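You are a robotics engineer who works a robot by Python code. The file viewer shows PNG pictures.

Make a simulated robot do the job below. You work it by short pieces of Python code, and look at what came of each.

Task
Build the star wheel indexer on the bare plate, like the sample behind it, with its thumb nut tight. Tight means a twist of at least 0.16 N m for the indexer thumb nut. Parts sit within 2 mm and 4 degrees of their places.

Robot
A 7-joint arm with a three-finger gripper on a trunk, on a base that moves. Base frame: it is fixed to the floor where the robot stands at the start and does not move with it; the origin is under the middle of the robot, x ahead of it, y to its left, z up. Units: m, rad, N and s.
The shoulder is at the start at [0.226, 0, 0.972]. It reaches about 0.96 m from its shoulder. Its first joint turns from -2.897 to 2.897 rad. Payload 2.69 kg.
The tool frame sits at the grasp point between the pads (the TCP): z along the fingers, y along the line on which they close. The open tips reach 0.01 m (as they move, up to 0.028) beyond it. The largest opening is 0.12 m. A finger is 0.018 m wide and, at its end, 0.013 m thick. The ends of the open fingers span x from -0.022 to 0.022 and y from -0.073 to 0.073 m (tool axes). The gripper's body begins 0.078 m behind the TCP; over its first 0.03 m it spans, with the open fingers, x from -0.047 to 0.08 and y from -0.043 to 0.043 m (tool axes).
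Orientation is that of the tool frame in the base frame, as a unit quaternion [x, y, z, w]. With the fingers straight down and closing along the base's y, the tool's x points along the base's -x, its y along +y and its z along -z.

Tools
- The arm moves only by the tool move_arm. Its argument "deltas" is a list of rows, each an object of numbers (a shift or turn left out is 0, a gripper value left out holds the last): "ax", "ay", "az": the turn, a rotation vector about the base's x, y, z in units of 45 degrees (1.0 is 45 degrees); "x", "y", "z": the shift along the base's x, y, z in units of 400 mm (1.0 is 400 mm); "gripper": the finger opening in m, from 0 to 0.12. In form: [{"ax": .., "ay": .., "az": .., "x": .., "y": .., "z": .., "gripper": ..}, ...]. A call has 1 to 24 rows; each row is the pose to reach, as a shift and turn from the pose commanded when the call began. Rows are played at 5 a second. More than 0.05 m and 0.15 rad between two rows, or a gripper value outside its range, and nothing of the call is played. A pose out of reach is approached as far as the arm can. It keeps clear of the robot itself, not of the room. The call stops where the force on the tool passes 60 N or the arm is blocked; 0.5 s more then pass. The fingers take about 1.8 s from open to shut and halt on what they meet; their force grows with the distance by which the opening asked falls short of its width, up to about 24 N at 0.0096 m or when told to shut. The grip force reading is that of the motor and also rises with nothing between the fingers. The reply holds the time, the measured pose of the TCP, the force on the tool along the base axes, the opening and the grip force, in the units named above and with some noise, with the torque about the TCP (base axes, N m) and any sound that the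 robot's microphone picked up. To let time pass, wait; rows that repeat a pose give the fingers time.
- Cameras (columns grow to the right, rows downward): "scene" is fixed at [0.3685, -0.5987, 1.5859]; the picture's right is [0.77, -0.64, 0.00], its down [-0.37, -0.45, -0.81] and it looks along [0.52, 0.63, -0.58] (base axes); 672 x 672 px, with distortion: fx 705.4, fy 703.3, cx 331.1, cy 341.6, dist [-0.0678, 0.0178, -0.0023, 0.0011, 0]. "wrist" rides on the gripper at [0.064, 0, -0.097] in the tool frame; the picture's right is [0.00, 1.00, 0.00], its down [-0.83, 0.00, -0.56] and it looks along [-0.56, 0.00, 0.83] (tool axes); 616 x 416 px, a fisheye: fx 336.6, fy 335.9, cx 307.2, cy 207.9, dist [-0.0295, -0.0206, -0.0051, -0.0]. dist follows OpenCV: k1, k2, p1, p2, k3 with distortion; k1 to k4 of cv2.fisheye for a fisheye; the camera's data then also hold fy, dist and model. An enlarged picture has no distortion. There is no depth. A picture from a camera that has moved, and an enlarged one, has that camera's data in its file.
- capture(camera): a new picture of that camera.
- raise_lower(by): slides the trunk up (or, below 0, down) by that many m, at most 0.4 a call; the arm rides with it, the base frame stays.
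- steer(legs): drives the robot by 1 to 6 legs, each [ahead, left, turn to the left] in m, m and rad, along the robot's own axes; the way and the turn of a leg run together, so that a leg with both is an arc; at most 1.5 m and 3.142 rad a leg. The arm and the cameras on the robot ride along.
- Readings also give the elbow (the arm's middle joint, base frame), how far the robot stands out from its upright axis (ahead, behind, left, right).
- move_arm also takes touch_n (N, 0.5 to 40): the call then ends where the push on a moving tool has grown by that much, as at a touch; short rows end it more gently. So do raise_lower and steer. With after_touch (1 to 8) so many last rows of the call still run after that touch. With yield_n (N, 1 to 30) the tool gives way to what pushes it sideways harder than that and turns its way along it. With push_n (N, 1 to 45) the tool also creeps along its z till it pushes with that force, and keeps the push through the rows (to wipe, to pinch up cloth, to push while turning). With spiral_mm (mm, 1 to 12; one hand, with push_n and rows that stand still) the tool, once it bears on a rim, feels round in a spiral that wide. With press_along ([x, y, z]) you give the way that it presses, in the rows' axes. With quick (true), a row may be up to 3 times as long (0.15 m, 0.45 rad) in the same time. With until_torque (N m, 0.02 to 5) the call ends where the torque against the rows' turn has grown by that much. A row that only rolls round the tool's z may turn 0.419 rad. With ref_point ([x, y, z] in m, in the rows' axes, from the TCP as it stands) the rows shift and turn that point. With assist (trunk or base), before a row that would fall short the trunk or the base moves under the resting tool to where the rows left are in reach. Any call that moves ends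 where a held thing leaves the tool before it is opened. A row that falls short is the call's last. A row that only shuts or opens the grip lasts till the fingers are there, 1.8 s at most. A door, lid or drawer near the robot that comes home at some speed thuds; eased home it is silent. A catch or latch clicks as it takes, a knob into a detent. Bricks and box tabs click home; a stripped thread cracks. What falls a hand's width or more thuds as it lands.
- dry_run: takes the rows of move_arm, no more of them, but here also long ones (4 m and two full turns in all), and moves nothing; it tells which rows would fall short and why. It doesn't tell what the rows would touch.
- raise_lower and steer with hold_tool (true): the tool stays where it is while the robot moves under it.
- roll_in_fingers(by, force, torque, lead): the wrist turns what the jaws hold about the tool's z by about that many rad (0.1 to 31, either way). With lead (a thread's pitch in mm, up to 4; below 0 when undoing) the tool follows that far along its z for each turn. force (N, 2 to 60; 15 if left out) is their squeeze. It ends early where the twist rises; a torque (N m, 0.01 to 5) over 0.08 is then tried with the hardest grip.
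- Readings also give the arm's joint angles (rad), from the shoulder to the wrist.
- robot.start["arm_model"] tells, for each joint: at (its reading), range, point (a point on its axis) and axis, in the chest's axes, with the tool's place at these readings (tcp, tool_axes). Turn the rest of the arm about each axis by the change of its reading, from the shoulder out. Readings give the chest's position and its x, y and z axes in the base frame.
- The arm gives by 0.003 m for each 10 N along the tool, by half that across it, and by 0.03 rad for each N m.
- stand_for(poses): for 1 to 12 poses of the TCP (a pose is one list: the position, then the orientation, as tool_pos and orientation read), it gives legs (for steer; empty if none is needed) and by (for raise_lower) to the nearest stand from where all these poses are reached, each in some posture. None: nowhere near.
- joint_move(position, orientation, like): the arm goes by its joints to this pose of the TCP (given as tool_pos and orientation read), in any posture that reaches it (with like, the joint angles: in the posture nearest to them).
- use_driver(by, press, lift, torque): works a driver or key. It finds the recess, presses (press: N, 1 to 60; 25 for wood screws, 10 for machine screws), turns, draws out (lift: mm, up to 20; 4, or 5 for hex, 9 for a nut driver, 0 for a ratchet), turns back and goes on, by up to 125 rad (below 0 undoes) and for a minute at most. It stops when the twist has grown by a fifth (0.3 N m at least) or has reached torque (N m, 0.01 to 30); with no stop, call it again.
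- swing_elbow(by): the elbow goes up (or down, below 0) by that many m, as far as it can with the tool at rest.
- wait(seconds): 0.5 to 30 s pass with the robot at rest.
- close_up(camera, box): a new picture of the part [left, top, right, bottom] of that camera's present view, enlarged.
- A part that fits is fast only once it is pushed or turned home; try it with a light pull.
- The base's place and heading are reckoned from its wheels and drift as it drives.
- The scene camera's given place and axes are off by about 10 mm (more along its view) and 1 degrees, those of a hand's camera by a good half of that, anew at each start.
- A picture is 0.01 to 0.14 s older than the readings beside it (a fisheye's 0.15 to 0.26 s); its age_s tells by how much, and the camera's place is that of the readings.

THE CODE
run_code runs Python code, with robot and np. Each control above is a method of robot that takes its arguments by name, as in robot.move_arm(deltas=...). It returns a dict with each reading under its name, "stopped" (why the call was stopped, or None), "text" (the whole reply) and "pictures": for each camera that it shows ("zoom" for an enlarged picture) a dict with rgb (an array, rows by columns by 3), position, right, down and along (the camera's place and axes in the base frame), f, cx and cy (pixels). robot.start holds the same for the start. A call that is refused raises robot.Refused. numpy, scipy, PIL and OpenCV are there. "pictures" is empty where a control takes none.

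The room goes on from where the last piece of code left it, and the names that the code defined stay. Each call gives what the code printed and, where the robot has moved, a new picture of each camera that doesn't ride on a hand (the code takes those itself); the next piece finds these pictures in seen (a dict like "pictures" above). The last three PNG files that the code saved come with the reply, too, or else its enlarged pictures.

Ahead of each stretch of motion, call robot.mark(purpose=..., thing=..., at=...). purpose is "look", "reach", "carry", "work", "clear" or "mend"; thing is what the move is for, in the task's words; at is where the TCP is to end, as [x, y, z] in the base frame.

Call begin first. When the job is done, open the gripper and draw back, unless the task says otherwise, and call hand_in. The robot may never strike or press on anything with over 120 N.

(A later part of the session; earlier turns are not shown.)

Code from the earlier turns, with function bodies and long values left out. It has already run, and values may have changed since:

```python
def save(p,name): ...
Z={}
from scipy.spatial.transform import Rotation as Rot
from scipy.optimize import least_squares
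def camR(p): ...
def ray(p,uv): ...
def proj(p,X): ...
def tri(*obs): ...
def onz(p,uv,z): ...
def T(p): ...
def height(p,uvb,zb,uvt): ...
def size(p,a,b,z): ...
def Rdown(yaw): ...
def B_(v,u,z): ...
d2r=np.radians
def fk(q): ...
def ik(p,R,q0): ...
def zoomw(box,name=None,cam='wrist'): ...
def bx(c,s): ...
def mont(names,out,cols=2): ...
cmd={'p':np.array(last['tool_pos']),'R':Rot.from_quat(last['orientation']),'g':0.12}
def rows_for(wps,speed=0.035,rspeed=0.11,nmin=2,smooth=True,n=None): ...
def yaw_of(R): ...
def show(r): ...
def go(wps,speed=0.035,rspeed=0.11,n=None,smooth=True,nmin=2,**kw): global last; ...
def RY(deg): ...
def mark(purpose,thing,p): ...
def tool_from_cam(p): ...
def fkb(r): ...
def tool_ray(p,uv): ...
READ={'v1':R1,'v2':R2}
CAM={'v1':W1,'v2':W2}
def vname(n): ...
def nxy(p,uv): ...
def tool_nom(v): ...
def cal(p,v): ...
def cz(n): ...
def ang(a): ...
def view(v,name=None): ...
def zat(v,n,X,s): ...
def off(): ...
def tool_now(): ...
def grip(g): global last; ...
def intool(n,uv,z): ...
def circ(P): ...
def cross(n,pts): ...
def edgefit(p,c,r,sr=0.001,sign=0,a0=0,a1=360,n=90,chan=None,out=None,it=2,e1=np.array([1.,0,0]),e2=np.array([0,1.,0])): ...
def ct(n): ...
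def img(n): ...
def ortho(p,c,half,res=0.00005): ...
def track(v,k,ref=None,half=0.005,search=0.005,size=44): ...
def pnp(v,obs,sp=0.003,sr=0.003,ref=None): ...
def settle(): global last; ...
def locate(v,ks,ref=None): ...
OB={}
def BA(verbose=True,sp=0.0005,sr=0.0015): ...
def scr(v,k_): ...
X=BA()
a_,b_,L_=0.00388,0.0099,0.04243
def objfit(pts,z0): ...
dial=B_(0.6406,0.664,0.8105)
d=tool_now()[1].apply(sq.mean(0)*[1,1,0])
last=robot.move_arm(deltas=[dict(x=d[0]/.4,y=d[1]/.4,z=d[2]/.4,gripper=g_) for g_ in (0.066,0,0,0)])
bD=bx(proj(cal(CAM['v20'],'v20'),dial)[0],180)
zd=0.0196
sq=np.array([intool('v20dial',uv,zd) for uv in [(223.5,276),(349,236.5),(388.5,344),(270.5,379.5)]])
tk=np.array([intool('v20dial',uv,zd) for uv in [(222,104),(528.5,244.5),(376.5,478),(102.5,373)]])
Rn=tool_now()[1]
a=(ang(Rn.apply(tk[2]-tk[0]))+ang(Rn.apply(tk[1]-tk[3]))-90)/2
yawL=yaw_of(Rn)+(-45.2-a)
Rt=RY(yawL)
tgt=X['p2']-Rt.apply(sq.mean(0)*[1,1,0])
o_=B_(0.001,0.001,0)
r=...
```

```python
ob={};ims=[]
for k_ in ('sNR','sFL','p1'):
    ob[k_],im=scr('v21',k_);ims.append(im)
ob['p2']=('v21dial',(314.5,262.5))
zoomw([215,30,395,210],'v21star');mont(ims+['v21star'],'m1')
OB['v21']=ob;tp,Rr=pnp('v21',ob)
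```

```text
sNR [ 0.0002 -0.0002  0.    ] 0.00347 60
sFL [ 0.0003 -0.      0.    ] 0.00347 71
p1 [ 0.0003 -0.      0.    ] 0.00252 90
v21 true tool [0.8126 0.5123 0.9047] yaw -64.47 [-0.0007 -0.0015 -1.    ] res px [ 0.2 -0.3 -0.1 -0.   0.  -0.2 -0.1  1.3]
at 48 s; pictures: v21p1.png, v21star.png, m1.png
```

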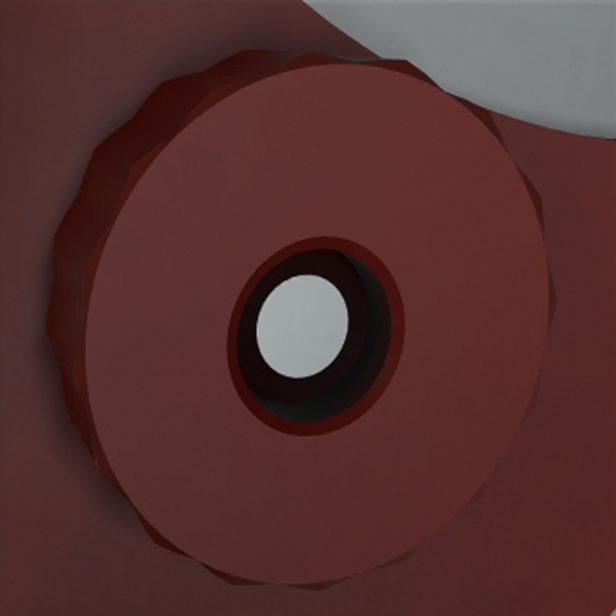

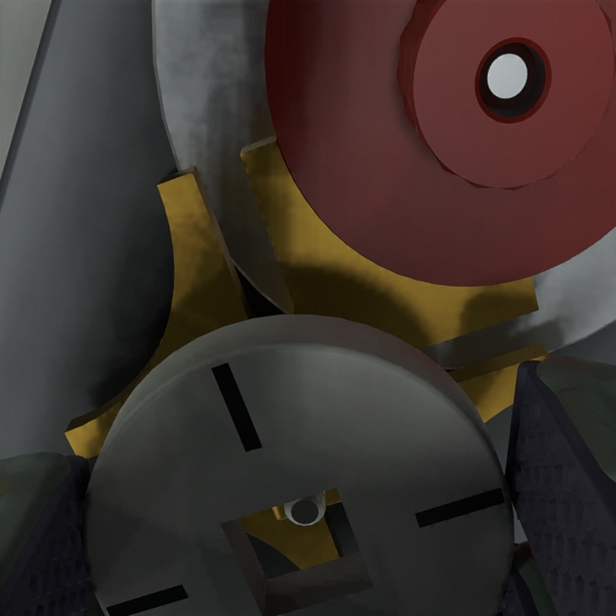

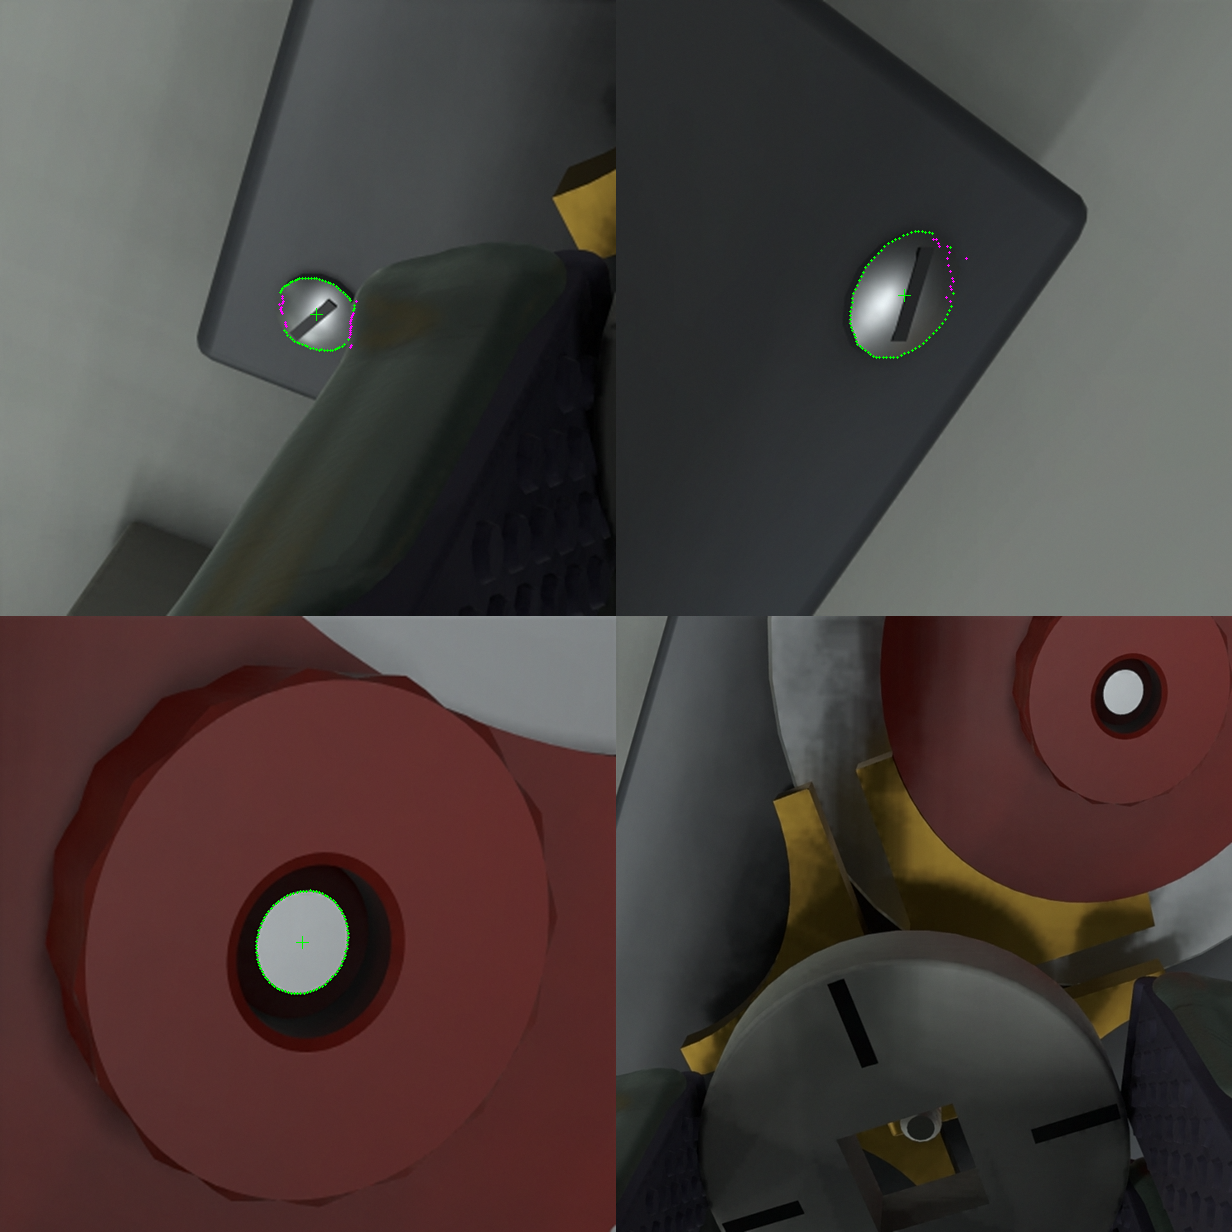

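```python
p=cz('v21star');Wp=np.array([onz(p,uv,0.8304) for uv in [(157.5,185),(193,174),(240,159),(538,309),(548,357),(65,433)]]);Mp=np.array([(L_,-b_,0),(L_,-a_,0),(L_,a_,0),(a_,L_,0),(-a_,L_,0),(b_,-L_,0)])
s=least_squares(lambda x:((RY(x[2]).apply(Mp)-Wp)[:,:2]+x[:2]).ravel()*1e3,[*X['p2'][:2],-45]);print('star',T(np.r_[s.x[:2],0]),s.x[2],np.abs(s.fun).max(),T(X['p2']))
a=(ang(Rr@(tk[2]-tk[0]))+ang(Rr@(tk[1]-tk[3]))-90)/2;print('dial yaw',a)
hd=np.array([-0.0014,0.00015,0.0315]);d=X['p2']-(tp+Rr@hd);print('to go',T(d));d[2]=0
assert abs(s.x[2]-a)<2 and np.linalg.norm(d)<0.004
c0=cmd['p']+d;Rn=Rot.from_euler('z',d2r(s.x[2]-a))*cmd['R']
r=go([(c0+[0,0,-0.005],Rn,None),(c0+[0,0,-0.0335],None,None)],speed=0.0035,touch_n=5)
print(T(tool_now()[0]),'expected z',0.8424+hd[2])
view('v22');zoomw(bD,'v22dial')
```

```text
star [0.815  0.5092 0.    ] -45.45757891021444 0.5122080596176304 [0.8148 0.5096 0.8693]
dial yaw -45.19283242343109
to go [ 0.0015 -0.0015 -0.004 ]
t 51.0 stop stopped in row 12: the force on the tool changed by as much as was asked; the commanded pose now lies on the row's line, as far along as the tool got T [0.8144 0.5103 0.8743] yaw -64.43 zaxis [-0.0025 -0.0013 -1.    ] F [-2.0, 2.8, 0.0] M [0.1, 0.05, -0.02] w 0.0557 23.3
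   q [0.314, 1.822, -1.405, 1.841, -1.281, 1.658, -0.468] elbow [0.7779 0.153  1.069 ] cmd [0.8144 0.5103 0.8743] base [0.2931, 0.1085, -0.501]
   > stopped in row 12: the force on the tool changed by as much as was asked; the commanded pose now lies on the row's line, as far along as the tool got
[0.8156 0.5106 0.8743] expected z 0.8739
v22 tool est [0.8156 0.5106 0.8743] yaw -64.52 [-0.0026  0.0005 -1.    ]
at 51 s; pictures: scene, w.png, v22dial.png
```

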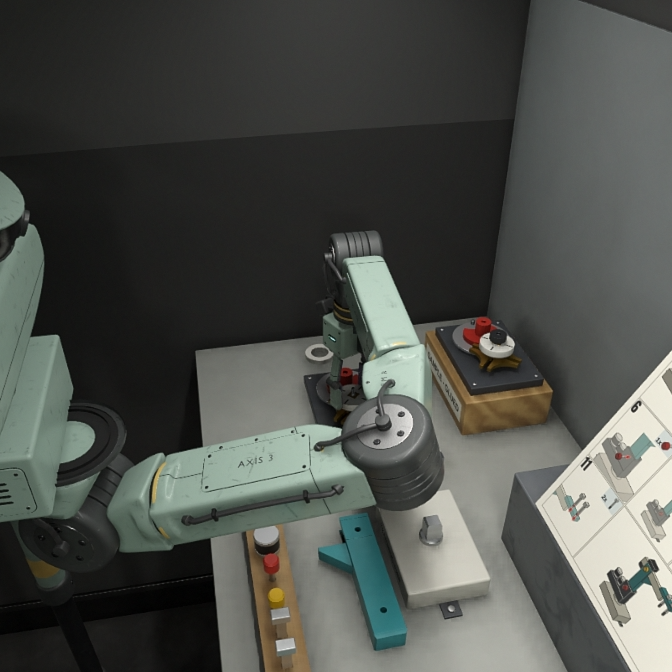

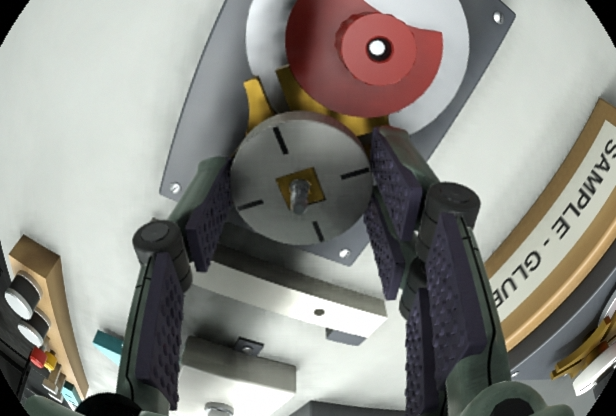

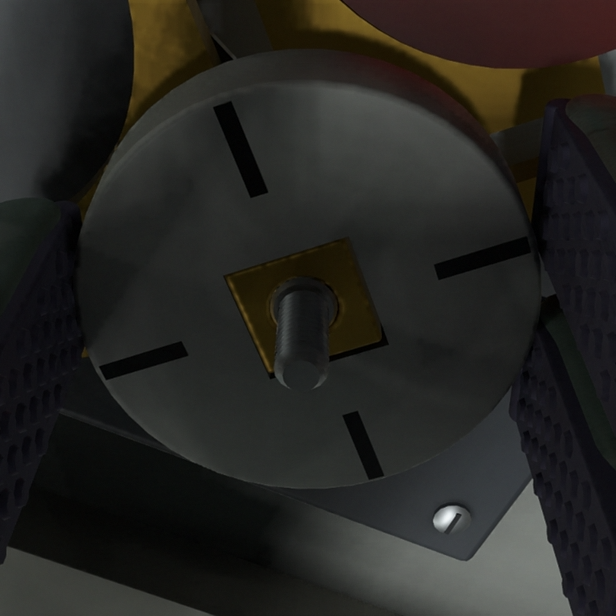

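```python
mark('clear','white dial',cmd['p']+[0,0,0.035])
grip(0.067)
nut=X['nut'];tgt=np.array([nut[0],nut[1],0.8325])
mark('reach','indexer thumb nut',tgt)
wps=[(cmd['p']+[0,0,0.028],None,None),(B_(0.832,0.55,0.915),RY(-52),0.058),(B_(0.882,0.66,0.895),RY(-22),0.046),(tgt+[0,0,0.024],RY(-15),None),(tgt,None,0.042)]
print(robot.dry_run(deltas=rows_for(wps,speed=0.025)[0])['text'])
r=go(wps,speed=0.025)
view('v23');zat('v23','nut',nut,170);print(last['stands out'])
```

```text
t 51.8 stop None T [0.8152 0.5085 0.8743] yaw -64.43 zaxis [-0.0025 -0.0013 -1.    ] F [-0.2, 0.1, -0.5] M [-0.02, -0.01, -0.02] w 0.0674 0.1
   q [0.318, 1.82, -1.405, 1.843, -1.281, 1.66, -0.471] elbow [0.7779 0.153  1.069 ] cmd [0.8144 0.5103 0.8743] base [0.2932, 0.1084, -0.501]
   > mean force: [-0.89, 1.02, 0.24]
every row is in reach
t 54.9 stop None T [0.8978 0.6953 0.8324] yaw -15.07 zaxis [-0.0015 -0.0042 -1.    ] F [0.0, 0.7, 0.2] M [0.0, 0.01, -0.02] w 0.0415 0.0
   q [-0.284, 1.716, -1.539, 1.014, -1.463, 1.679, -1.587] elbow [0.7673 0.362  1.0298] cmd [0.8982 0.6952 0.8325] base [0.2931, 0.1085, -0.501]
v23 tool est [0.899  0.6947 0.8318] yaw -15.01 [-0.0021 -0.0045 -1.    ]
[0.734, 0.306, 0.517, 0.306]
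at 55 s; pictures: scene, w.png, v23nut.png
```

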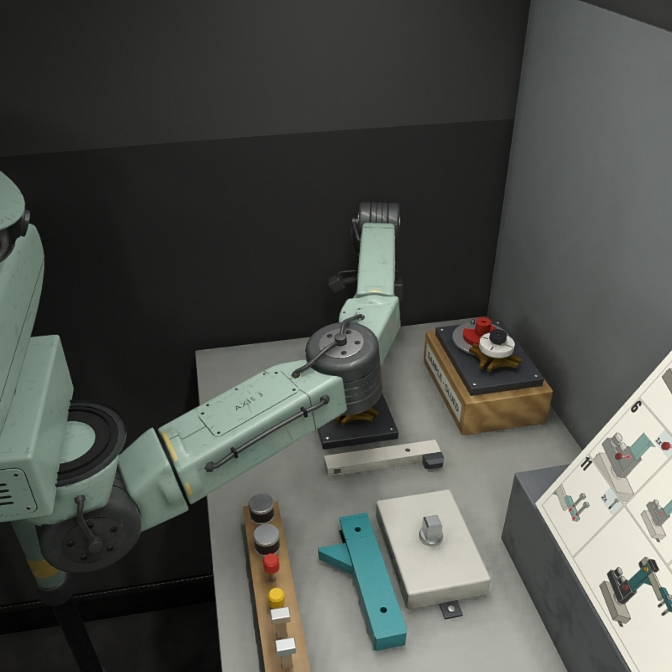

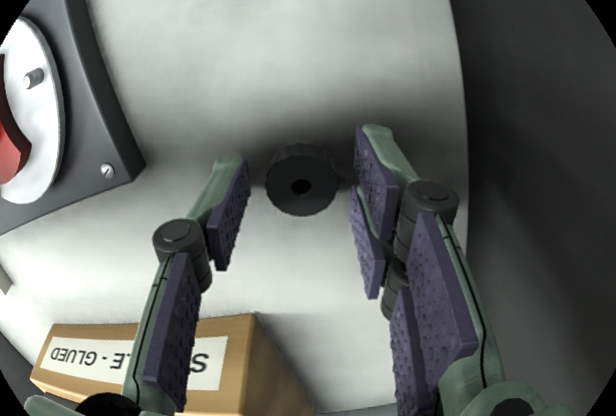

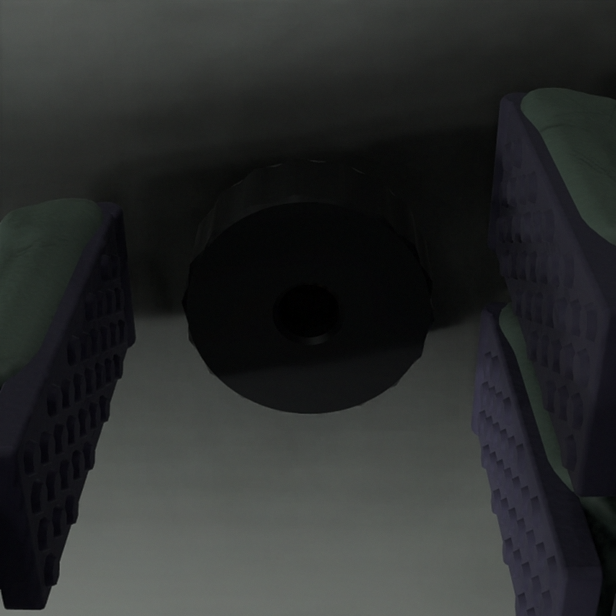

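```python
def bright(n,g=0.5): return (255*(np.asarray(Z[n]['rgb'])/255.)**g).astype(np.uint8).copy()
zn=0.0177;k=intool('v23nut',(307.5,314),zn);print(k,edgefit(ct('v23nut'),k,0.0137,0.001,sign=1,a0=85,a1=275))
assert np.linalg.norm(k[:2])<0.0012
grip(0.0)
view('v24');bN=bx(proj(cal(CAM['v24'],'v24'),nut)[0],110);zoomw(bN,'v24nut');mont([bright('v24nut')],'m1',1)
```

```text
[0.0008 0.0002 0.0177] (array([0.0009, 0.0003, 0.0177]), np.float64(0.013447554051239841), 78)
t 55.6 stop None T [0.8977 0.6954 0.8322] yaw -15.07 zaxis [-0.0015 -0.0042 -1.    ] F [0.2, -0.2, -0.3] M [0.0, -0.01, 0.0] w 0.0271 23.3
   q [-0.284, 1.716, -1.539, 1.012, -1.463, 1.677, -1.585] elbow [0.7669 0.3606 1.0268] cmd [0.8982 0.6952 0.8325] base [0.2932, 0.1085, -0.501]
   > mean force: [0.03, 0.06, 0.08]
v24 tool est [0.8997 0.695  0.8319] yaw -15.24 [-0.0017 -0.0023 -1.    ]
at 56 s; pictures: scene, w.png, v24nut.png, m1.png
```

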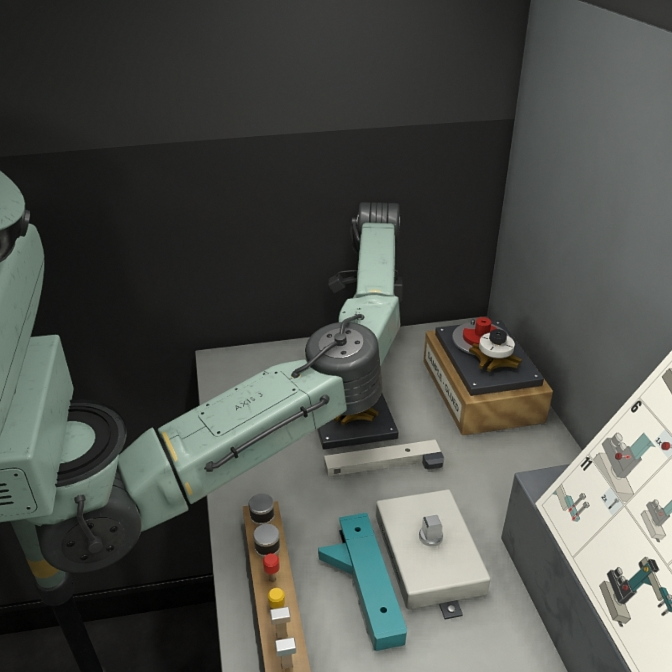

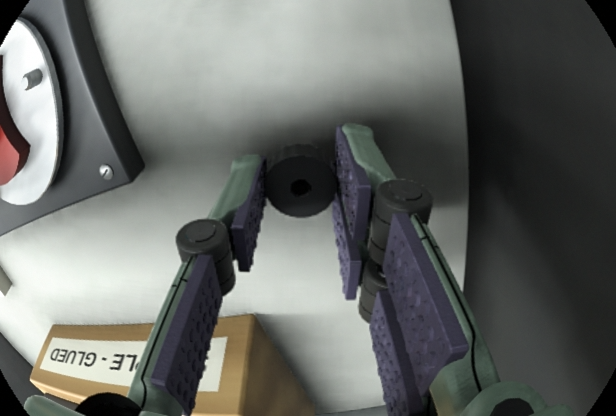

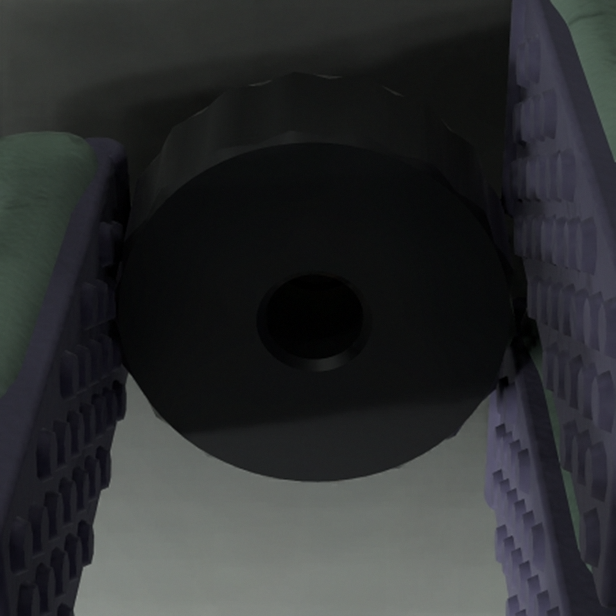

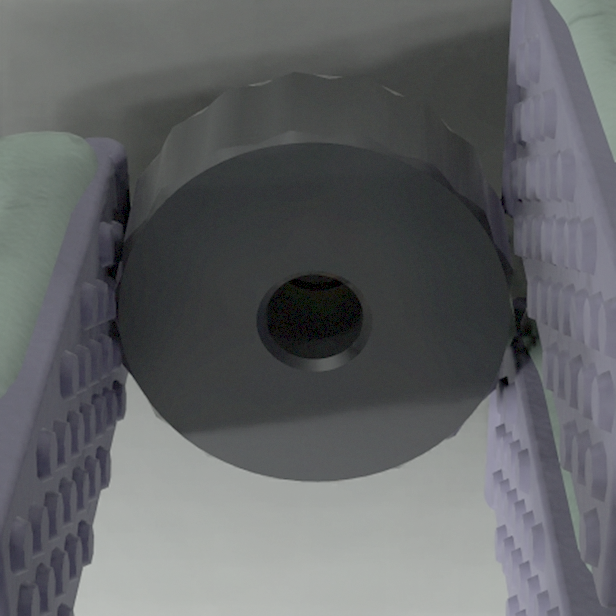

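```python
k=intool('v24nut',(315,322),zn);print(k,edgefit(ct('v24nut'),k,0.0135,0.0006,sign=1,a0=100,a1=260))
Rt=RY(50);tgt=X['p2']-Rt.apply(k*[1,1,0]);tgt[2]=0.9095
mark('carry','indexer thumb nut',[tgt[0],tgt[1],0.90])
wps=[(cmd['p']+B_(0,-0.002,0.022),None,None),(B_(0.885,0.665,0.895),RY(0),None),(B_(0.835,0.555,0.92),RY(38),None),(tgt,Rt,None)]
print(robot.dry_run(deltas=rows_for(wps,speed=0.02)[0])['text'])
r=go(wps,speed=0.02)
if not r['stopped']: settle()
view('v25');zoomw(bN,'v25nut');zoomw([200,50,400,250],'v25dial');print(T(tgt))
```

```text
[0.0004 0.0001 0.0177] (array([0.0004, 0.    , 0.0177]), np.float64(0.013495942940034856), 75)
every row is in reach
t 58.9 stop None T [0.8154 0.509  0.9112] yaw 50.15 zaxis [-0.0056  0.0006 -1.    ] F [-0.5, -1.5, -0.9] M [0.02, 0.0, 0.01] w 0.0271 24.0
   q [0.293, 1.796, -1.299, 1.798, -1.279, 1.778, -2.463] elbow [0.7761 0.1571 1.0645] cmd [0.8151 0.5098 0.9095] base [0.2932, 0.1085, -0.501]
t 59.4 stop None T [0.8157 0.509  0.9109] yaw 49.90 zaxis [-0.0031 -0.0025 -1.    ] F [0.9, 0.0, 1.0] M [-0.03, -0.02, 0.01] w 0.0271 23.7
   q [0.291, 1.798, -1.3, 1.798, -1.281, 1.778, -2.459] elbow [0.7779 0.1591 1.0628] cmd [0.8151 0.5098 0.9095] base [0.2932, 0.1085, -0.501]
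   > mean force: [0.0, 0.01, -0.38]
v25 tool est [0.8157 0.5094 0.9109] yaw 49.98 [-0.0018 -0.0027 -1.    ]
[0.8151 0.5098 0.9095]
at 59 s; pictures: scene, w.png, v25nut.png, v25dial.png
```

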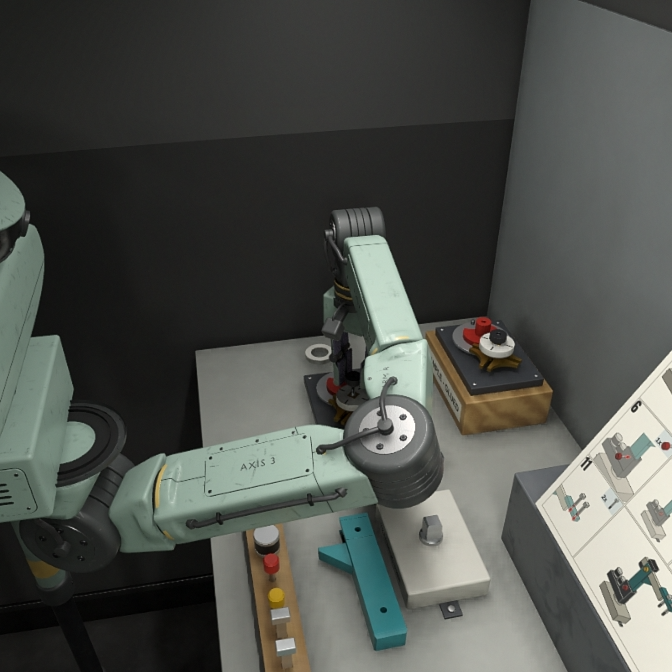

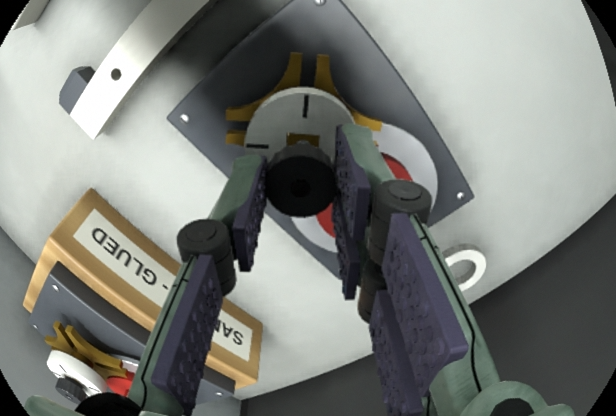

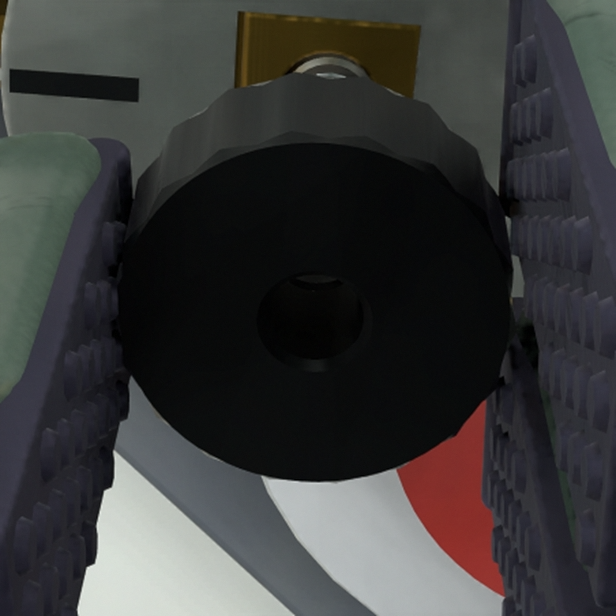

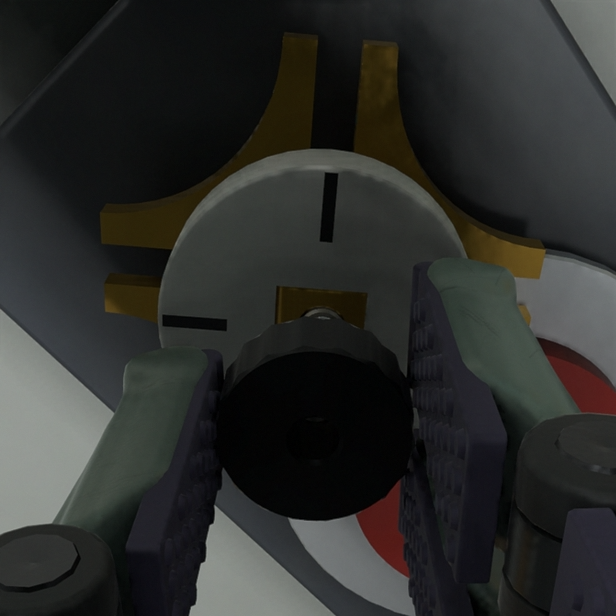

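```python
ob={};ims=[]
for k_ in ('sFR','sNL'):
    ob[k_],im=scr('v25',k_);ims.append(im)
try:
    ob['sNR'],im=scr('v25','sNR');ims.append(im)
except Exception as e:print(e)
zat('v25','lab',(X['lab1']+X['lab2'])/2,60);mont(ims+[cross('v25lab',[X['lab1'],X['lab2']])],'m1');print(proj(cz('v25lab'),[X['lab1'],X['lab2']]))
tp,Rr=pnp('v25',ob);hn=np.array([0.0004,0.0,0.0335]);print('to go',T(X['p2']-(tp+Rr@hn)))
from scipy.ndimage import map_coordinates
for n in ('v13p2','v12p2','v1posts'):
    p=cz(n);dv=(p['position']-X['p2'])*[1,1,0];dv/=np.linalg.norm(dv);zz=np.linspace(-0.013,-0.003,400);best=[]
    for a in (-30,0,30):
        uv=proj(p,X['p2']+0.003*Rot.from_euler('z',d2r(a)).apply(dv)+zz[:,None]*[0,0,1]);g=map_coordinates(np.asarray(p['rgb'],float).mean(2),uv[:,::-1].T,order=1);g-=np.polyval(np.polyfit(zz,g,4),zz)
        ps=np.linspace(0.0006,0.0025,200);best.append(ps[np.argmax([abs((g*np.exp(2j*np.pi*zz/q)).sum()) for q in ps])])
    print(n,np.array(best)*1e3)
```

```text
sFR [0.0005 0.0004 0.    ] 0.00348 90
sNL [0.0004 0.0003 0.    ] 0.00348 68
sNR [ 0.0006 -0.0002  0.    ] 0.00294 38
[[441.215  211.8676]
 [221.9686 405.847 ]]
v25 true tool [0.815  0.5095 0.9108] yaw 49.85 [-0.0007 -0.0041 -1.    ] res px [-3.  -0.9  0.7 -1.   0.7  1.9]
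to go [ 0.0001  0.0005 -0.008 ]
v13p2 [1.001  1.5452 0.9915]
v12p2 [1.001  1.9367 0.9915]
v1posts [1.001  1.001  0.9724]
at 59 s; pictures: v25sNR.png, v25lab.png, m1.png
```

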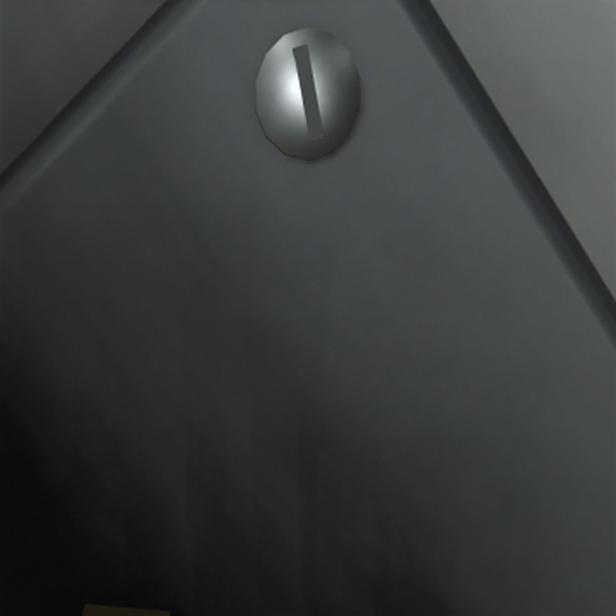

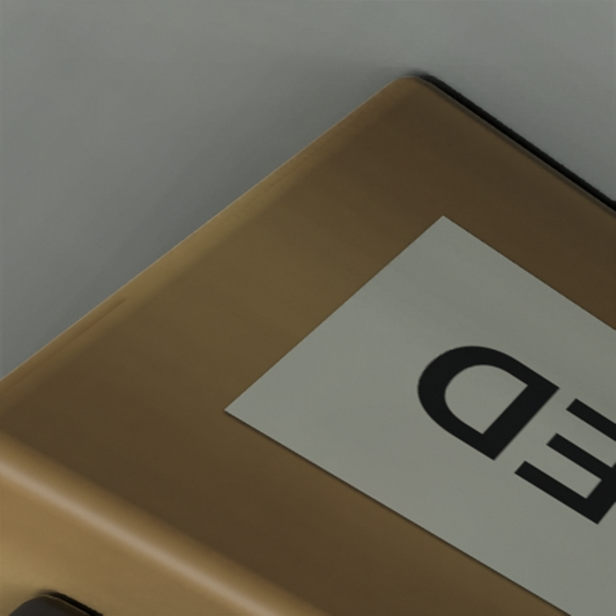

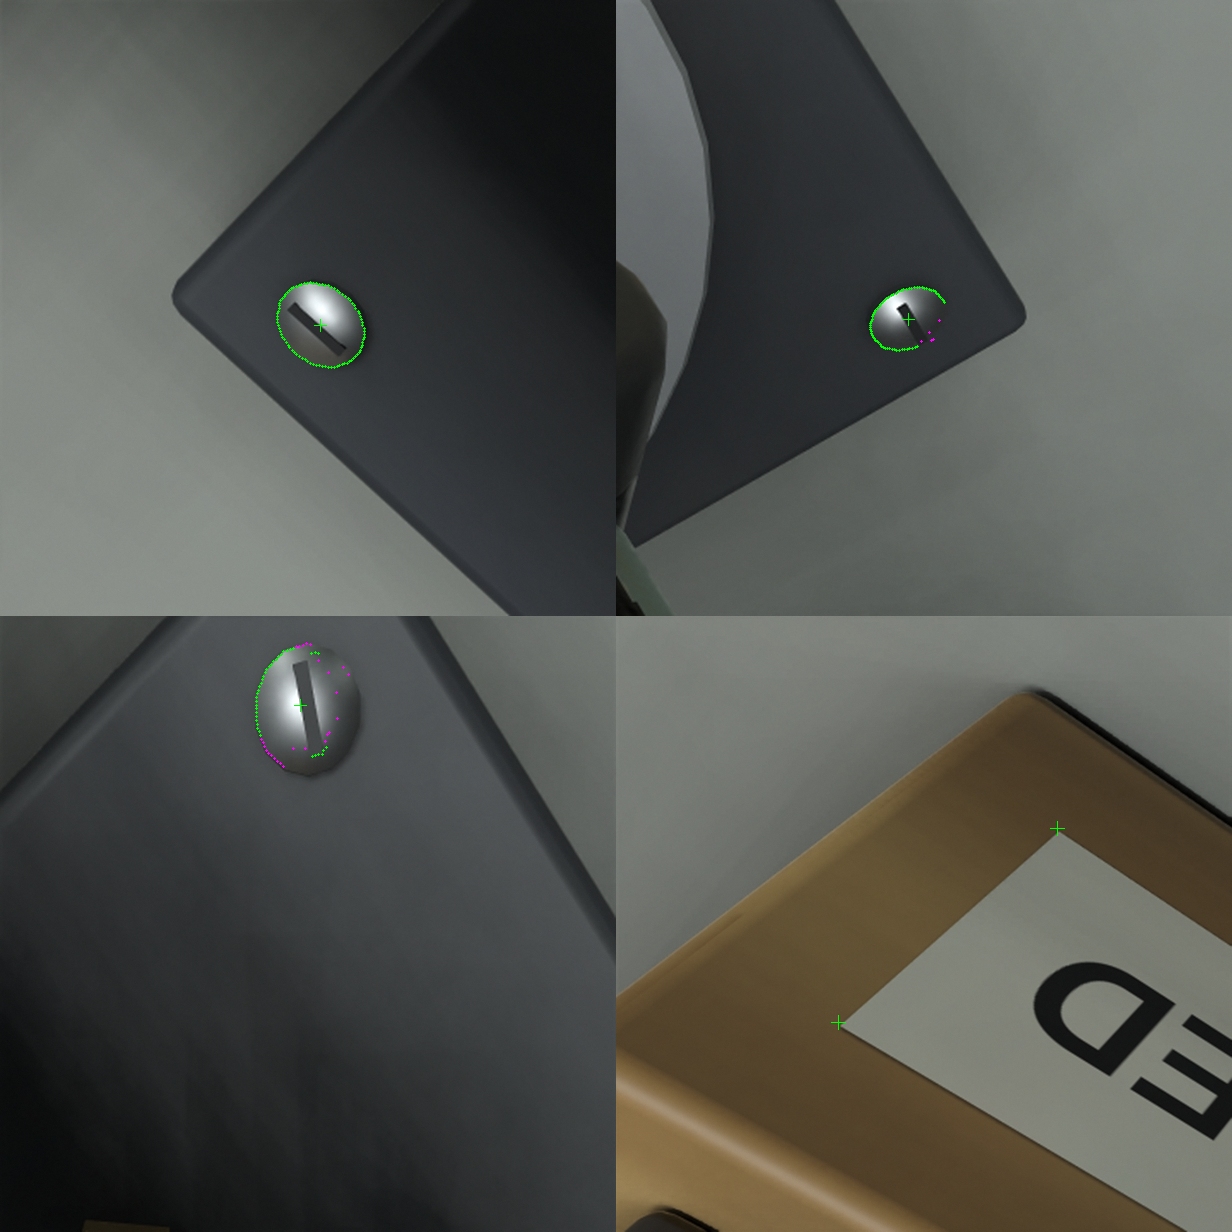

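```python
ob['sNR']=('v25sNR',(307.5,94));ob['lab1']=('v25lab',(443.5,215.5));ob['lab2']=('v25lab',(224,409.5))
tp,Rr=pnp('v25',ob);d=X['p2']-(tp+Rr@hn);print('to go',T(d));d[2]=0;assert np.linalg.norm(d)<0.0015
c0=cmd['p']+d
r=go([(c0+[0,0,-0.004],None,None),(c0+[0,0,-0.018],None,None)],speed=0.002,touch_n=3)
print(T(tool_now()[0]),'nut bottom below tip',X['p2'][2]-(tool_now()[0][2]-hn[2]))
view('v26');zoomw(bN,'v26nut');zoomw([200,50,400,250],'v26dial');zoomw([315,360,385,430],'s26',cam='scene')
```

```text
v25 true tool [0.8152 0.5091 0.9109] yaw 49.97 [-0.0012 -0.0023 -1.    ] res px [ 0.7 -0.8 -0.   0.4 -0.4 -0.  -0.6  0.1  0.4  0.4]
to go [-0.      0.0009 -0.0082]
t 62.2 stop stopped in row 11: the force on the tool changed by as much as was asked; the commanded pose now lies on the row's line, as far along as the tool got T [0.8152 0.51   0.8926] yaw 49.90 zaxis [-0.0022 -0.0069 -1.    ] F [-2.0, -2.9, 1.8] M [-0.1, 0.06, -0.02] w 0.0271 23.7
   q [0.291, 1.777, -1.328, 1.817, -1.306, 1.758, -2.45] elbow [0.7785 0.161  1.0574] cmd [0.8152 0.51   0.8926] base [0.2931, 0.1085, -0.501]
   > stopped in row 11: the force on the tool changed by as much as was asked; the commanded pose now lies on the row's line, as far along as the tool got
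[0.8154 0.5102 0.8929] nut bottom below tip 0.009882221123578505
v26 tool est [0.8154 0.5102 0.8929] yaw 49.87 [-0.0018 -0.008  -1.    ]
at 62 s; pictures: scene, v26nut.png, v26dial.png, s26.png
```

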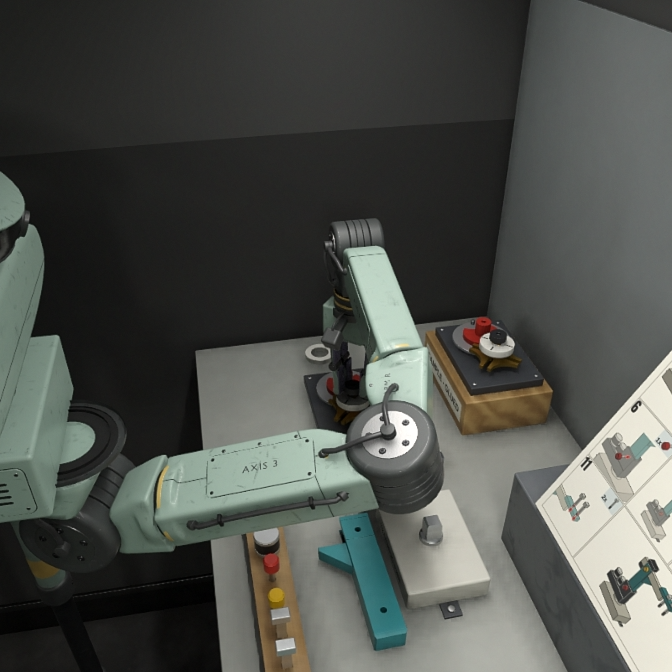

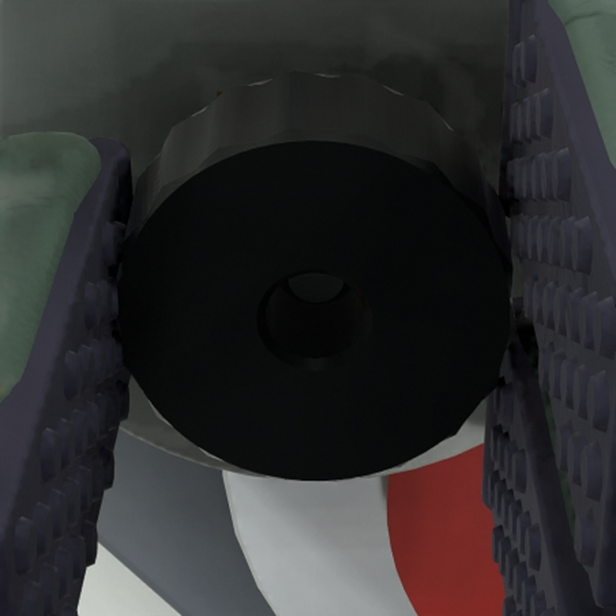

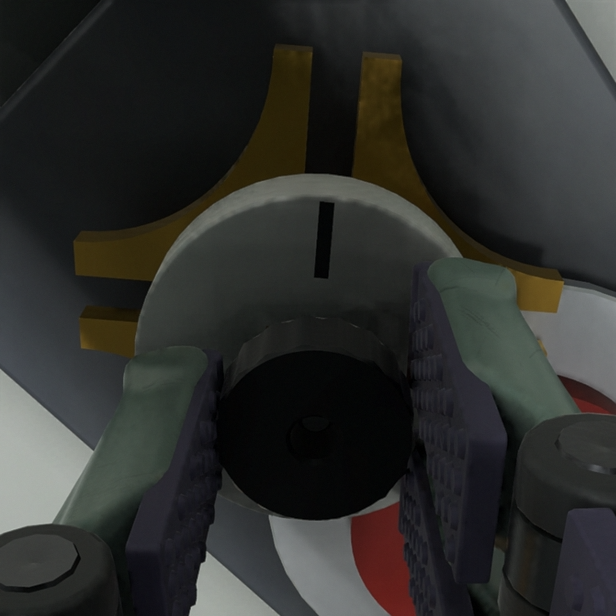

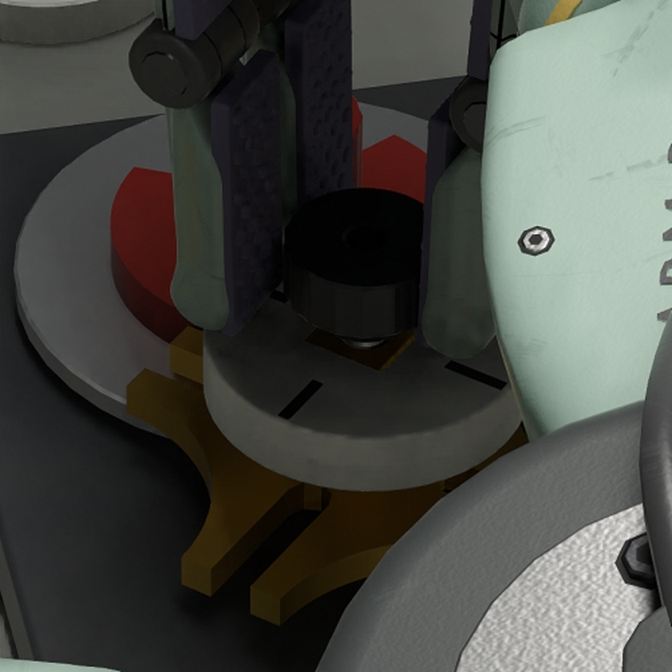

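```python
mark('work','indexer thumb nut',[X['p2'][0],X['p2'][1],0.888])
d=B_(-0.0002,-0.0008,0)
zax=Rot.from_quat(READ['v25']['orientation']).as_matrix()[:,2]*0+np.array([0,0,-1.])
angs=np.r_[0.05,0.19,0.19+0.28*np.arange(1,12),3.45]
rows=[dict(x=d[0]/.4,y=d[1]/.4,z=0,az=float(-a/(np.pi/4)),gripper=0.0) for a in angs]
last=robot.move_arm(deltas=rows,push_n=4,until_torque=0.15);show(last);print(T(tool_now()[0]))
cmd['p']=np.array(last['tool_pos']);cmd['R']=Rot.from_quat(last['orientation'])
view('v27');zoomw(bN,'v27nut');zoomw([315,360,385,430],'s27',cam='scene')
```

```text
t 65.5 stop None T [0.8132 0.51   0.8915] yaw -147.64 zaxis [-0.0017 -0.001  -1.    ] F [-3.7, -4.0, 2.6] M [-0.06, 0.02, 0.03] w 0.0271 23.4
   q [0.337, 2.176, -1.628, 1.826, -0.988, 1.384, 0.834] elbow [0.7254 0.1643 1.1753] cmd [0.8152 0.51   0.8926] base [0.2932, 0.1085, -0.501]
[0.8139 0.5096 0.8917]
v27 tool est [0.8139 0.5096 0.8917] yaw -147.55 [-0.0027 -0.0031 -1.    ]
at 65 s; pictures: scene, w.png, v27nut.png, s27.png
```

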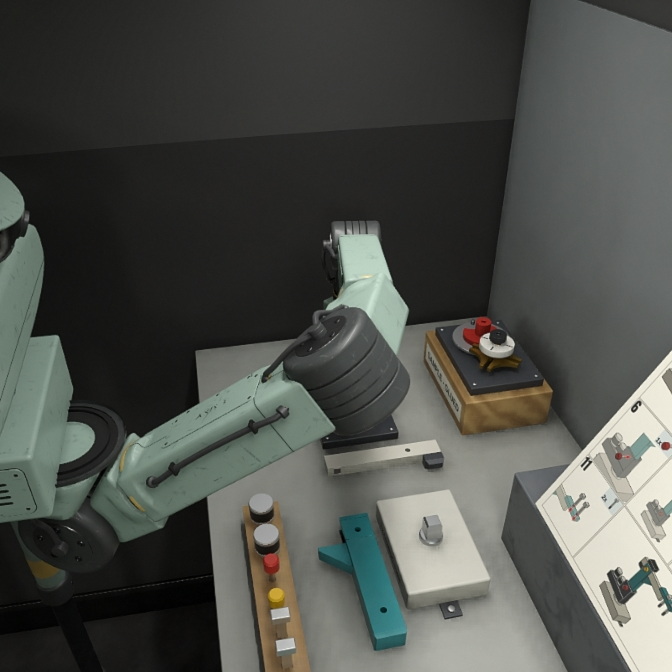

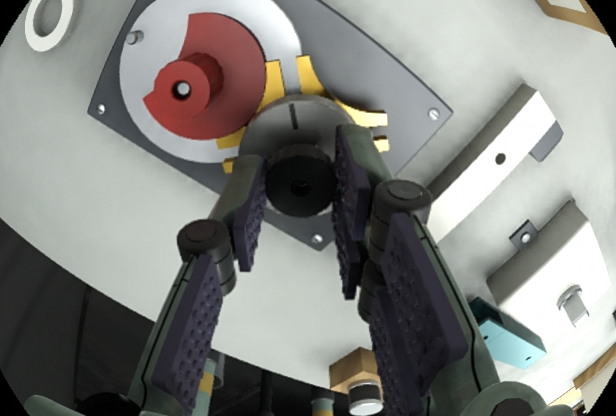

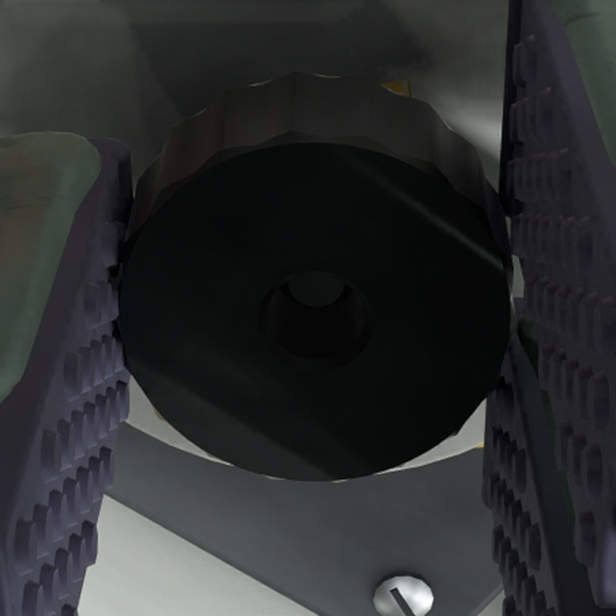

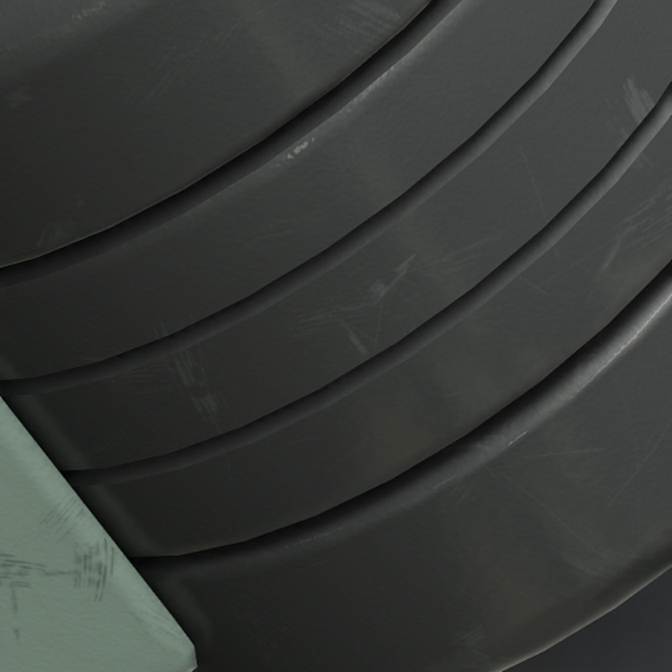

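```python
d=B_(-0.0002,-0.0008,0)
angs=np.array([0.1,0.35,0.63,0.91,1.19,1.45,1.6])
rows=[dict(x=d[0]/.4,y=d[1]/.4,z=0,az=float(-a/(np.pi/4)),gripper=0.0) for a in angs]
last=robot.move_arm(deltas=rows,push_n=3,until_torque=0.15);show(last);print(T(tool_now()[0]))
cmd['p']=np.array(last['tool_pos']);cmd['R']=Rot.from_quat(last['orientation'])
view('v28');zoomw(bN,'v28nut');mont([bright(n,0.4)[200:440,195:435].repeat(2,0).repeat(2,1) for n in ('v26nut','v27nut','v28nut')],'m1',3)
```

```text
t 67.3 stop None T [0.8135 0.5109 0.8913] yaw 120.43 zaxis [ 0.0014 -0.0025 -1.    ] F [0.2, 0.0, 2.0] M [-0.06, 0.09, 0.01] w 0.0271 23.9
   q [0.335, 2.182, -1.634, 1.826, -0.986, 1.379, 2.436] elbow [0.7251 0.1638 1.1792] cmd [0.8132 0.51   0.8915] base [0.2932, 0.1085, -0.501]
[0.8143 0.5098 0.8914]
v28 tool est [0.8143 0.5098 0.8914] yaw 120.56 [ 0.0001 -0.0046 -1.    ]
at 67 s; pictures: scene, w.png, v28nut.png, m1.png
```

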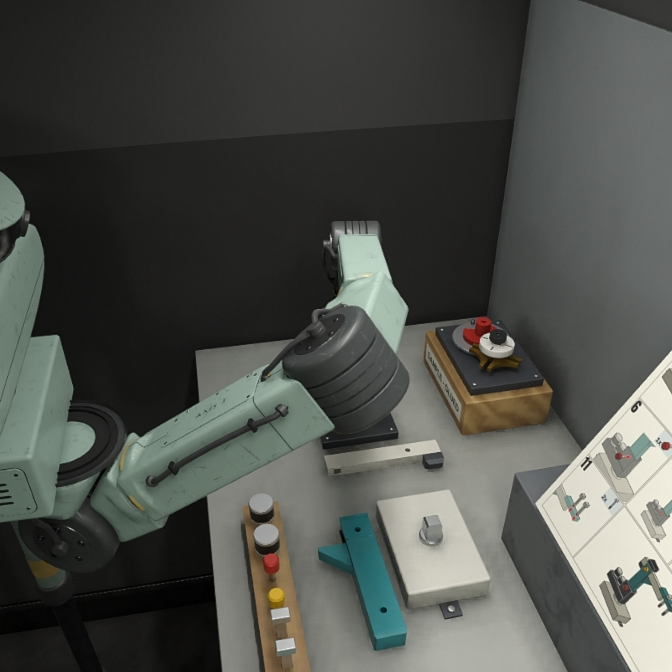

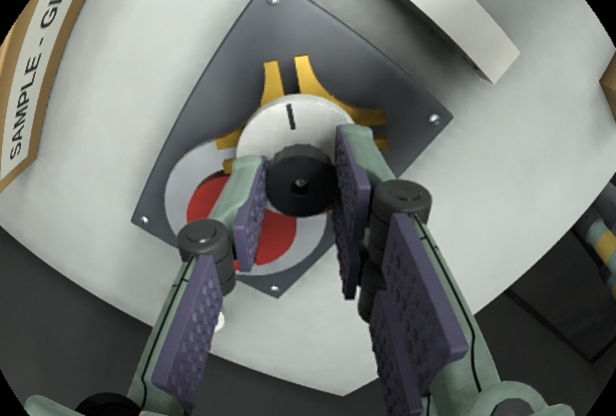

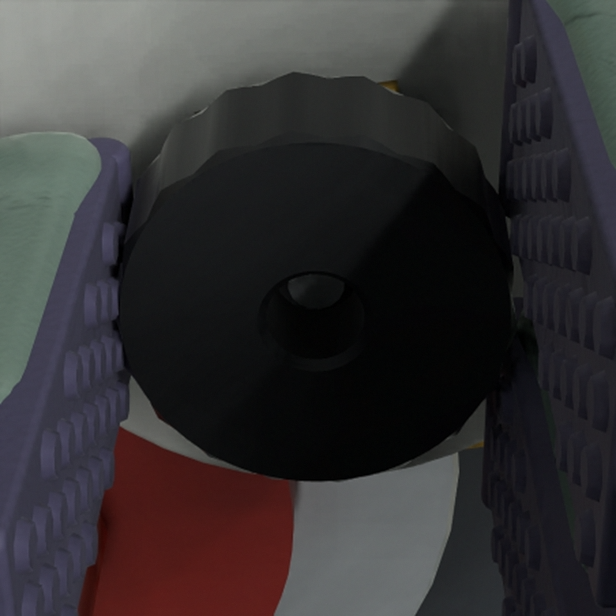

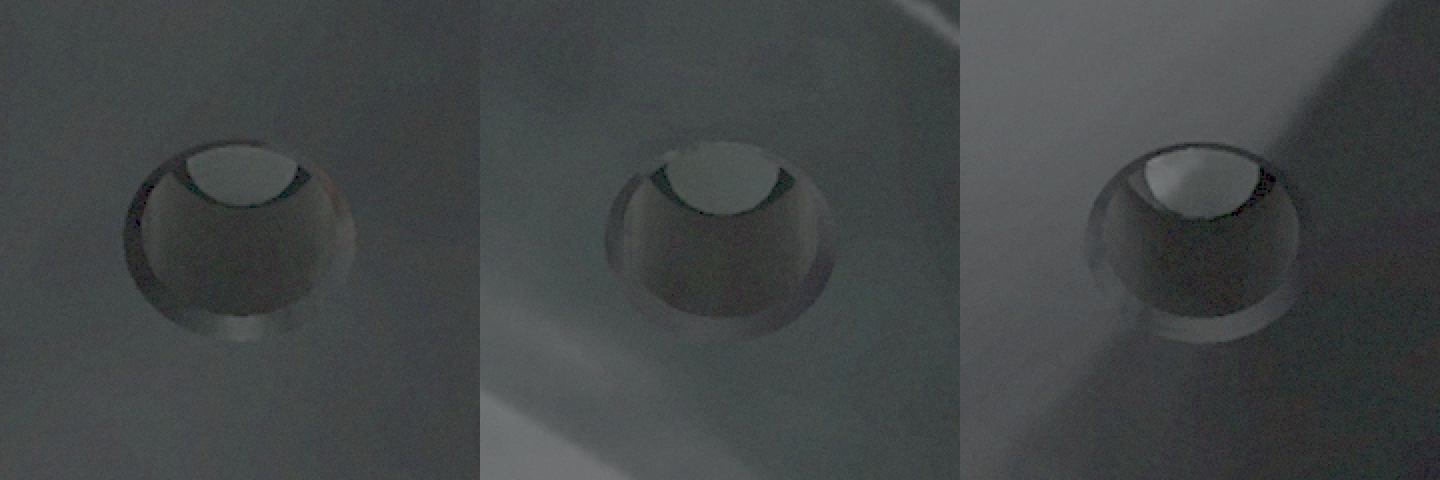

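```python
mark('work','indexer thumb nut',[X['p2'][0],X['p2'][1],0.888])
last=robot.roll_in_fingers(by=27,lead=1.0,torque=0.25,force=20);show(last);print(T(tool_now()[0]))
cmd['p']=np.array(last['tool_pos']);cmd['R']=Rot.from_quat(last['orientation']);cmd['g']=last['gripper_width']
view('v29');zoomw(bN,'v29nut');mont([bright(n,0.4)[200:440,195:435].repeat(2,0).repeat(2,1) for n in ('v28nut','v29nut')],'m1',2)
```

```text
t 119.4 stop the twist at the wrist rose to the torque asked for T [0.8146 0.5089 0.8888] yaw -60.95 zaxis [ 0.0006  0.0019 -1.    ] F [0.1, -0.1, -0.1] M [0.0, 0.01, 0.01] w 0.0412 0.1
   q [0.304, 1.777, -1.337, 1.833, -1.309, 1.737, -0.517] elbow [0.7793 0.1569 1.0592] cmd [0.8135 0.5109 0.8913] base [0.2932, 0.1085, -0.501]
   > mean force: [0.3, 0.02, 0.24]
   > fingers rolled: 19.862
   > strokes: 9
   > stopped: the twist at the wrist rose to the torque asked for
[0.8151 0.5089 0.8882]
v29 tool est [0.8151 0.5089 0.8882] yaw -60.89 [ 0.0013  0.0004 -1.    ]
at 119 s; pictures: scene, w.png, v29nut.png, m1.png
```

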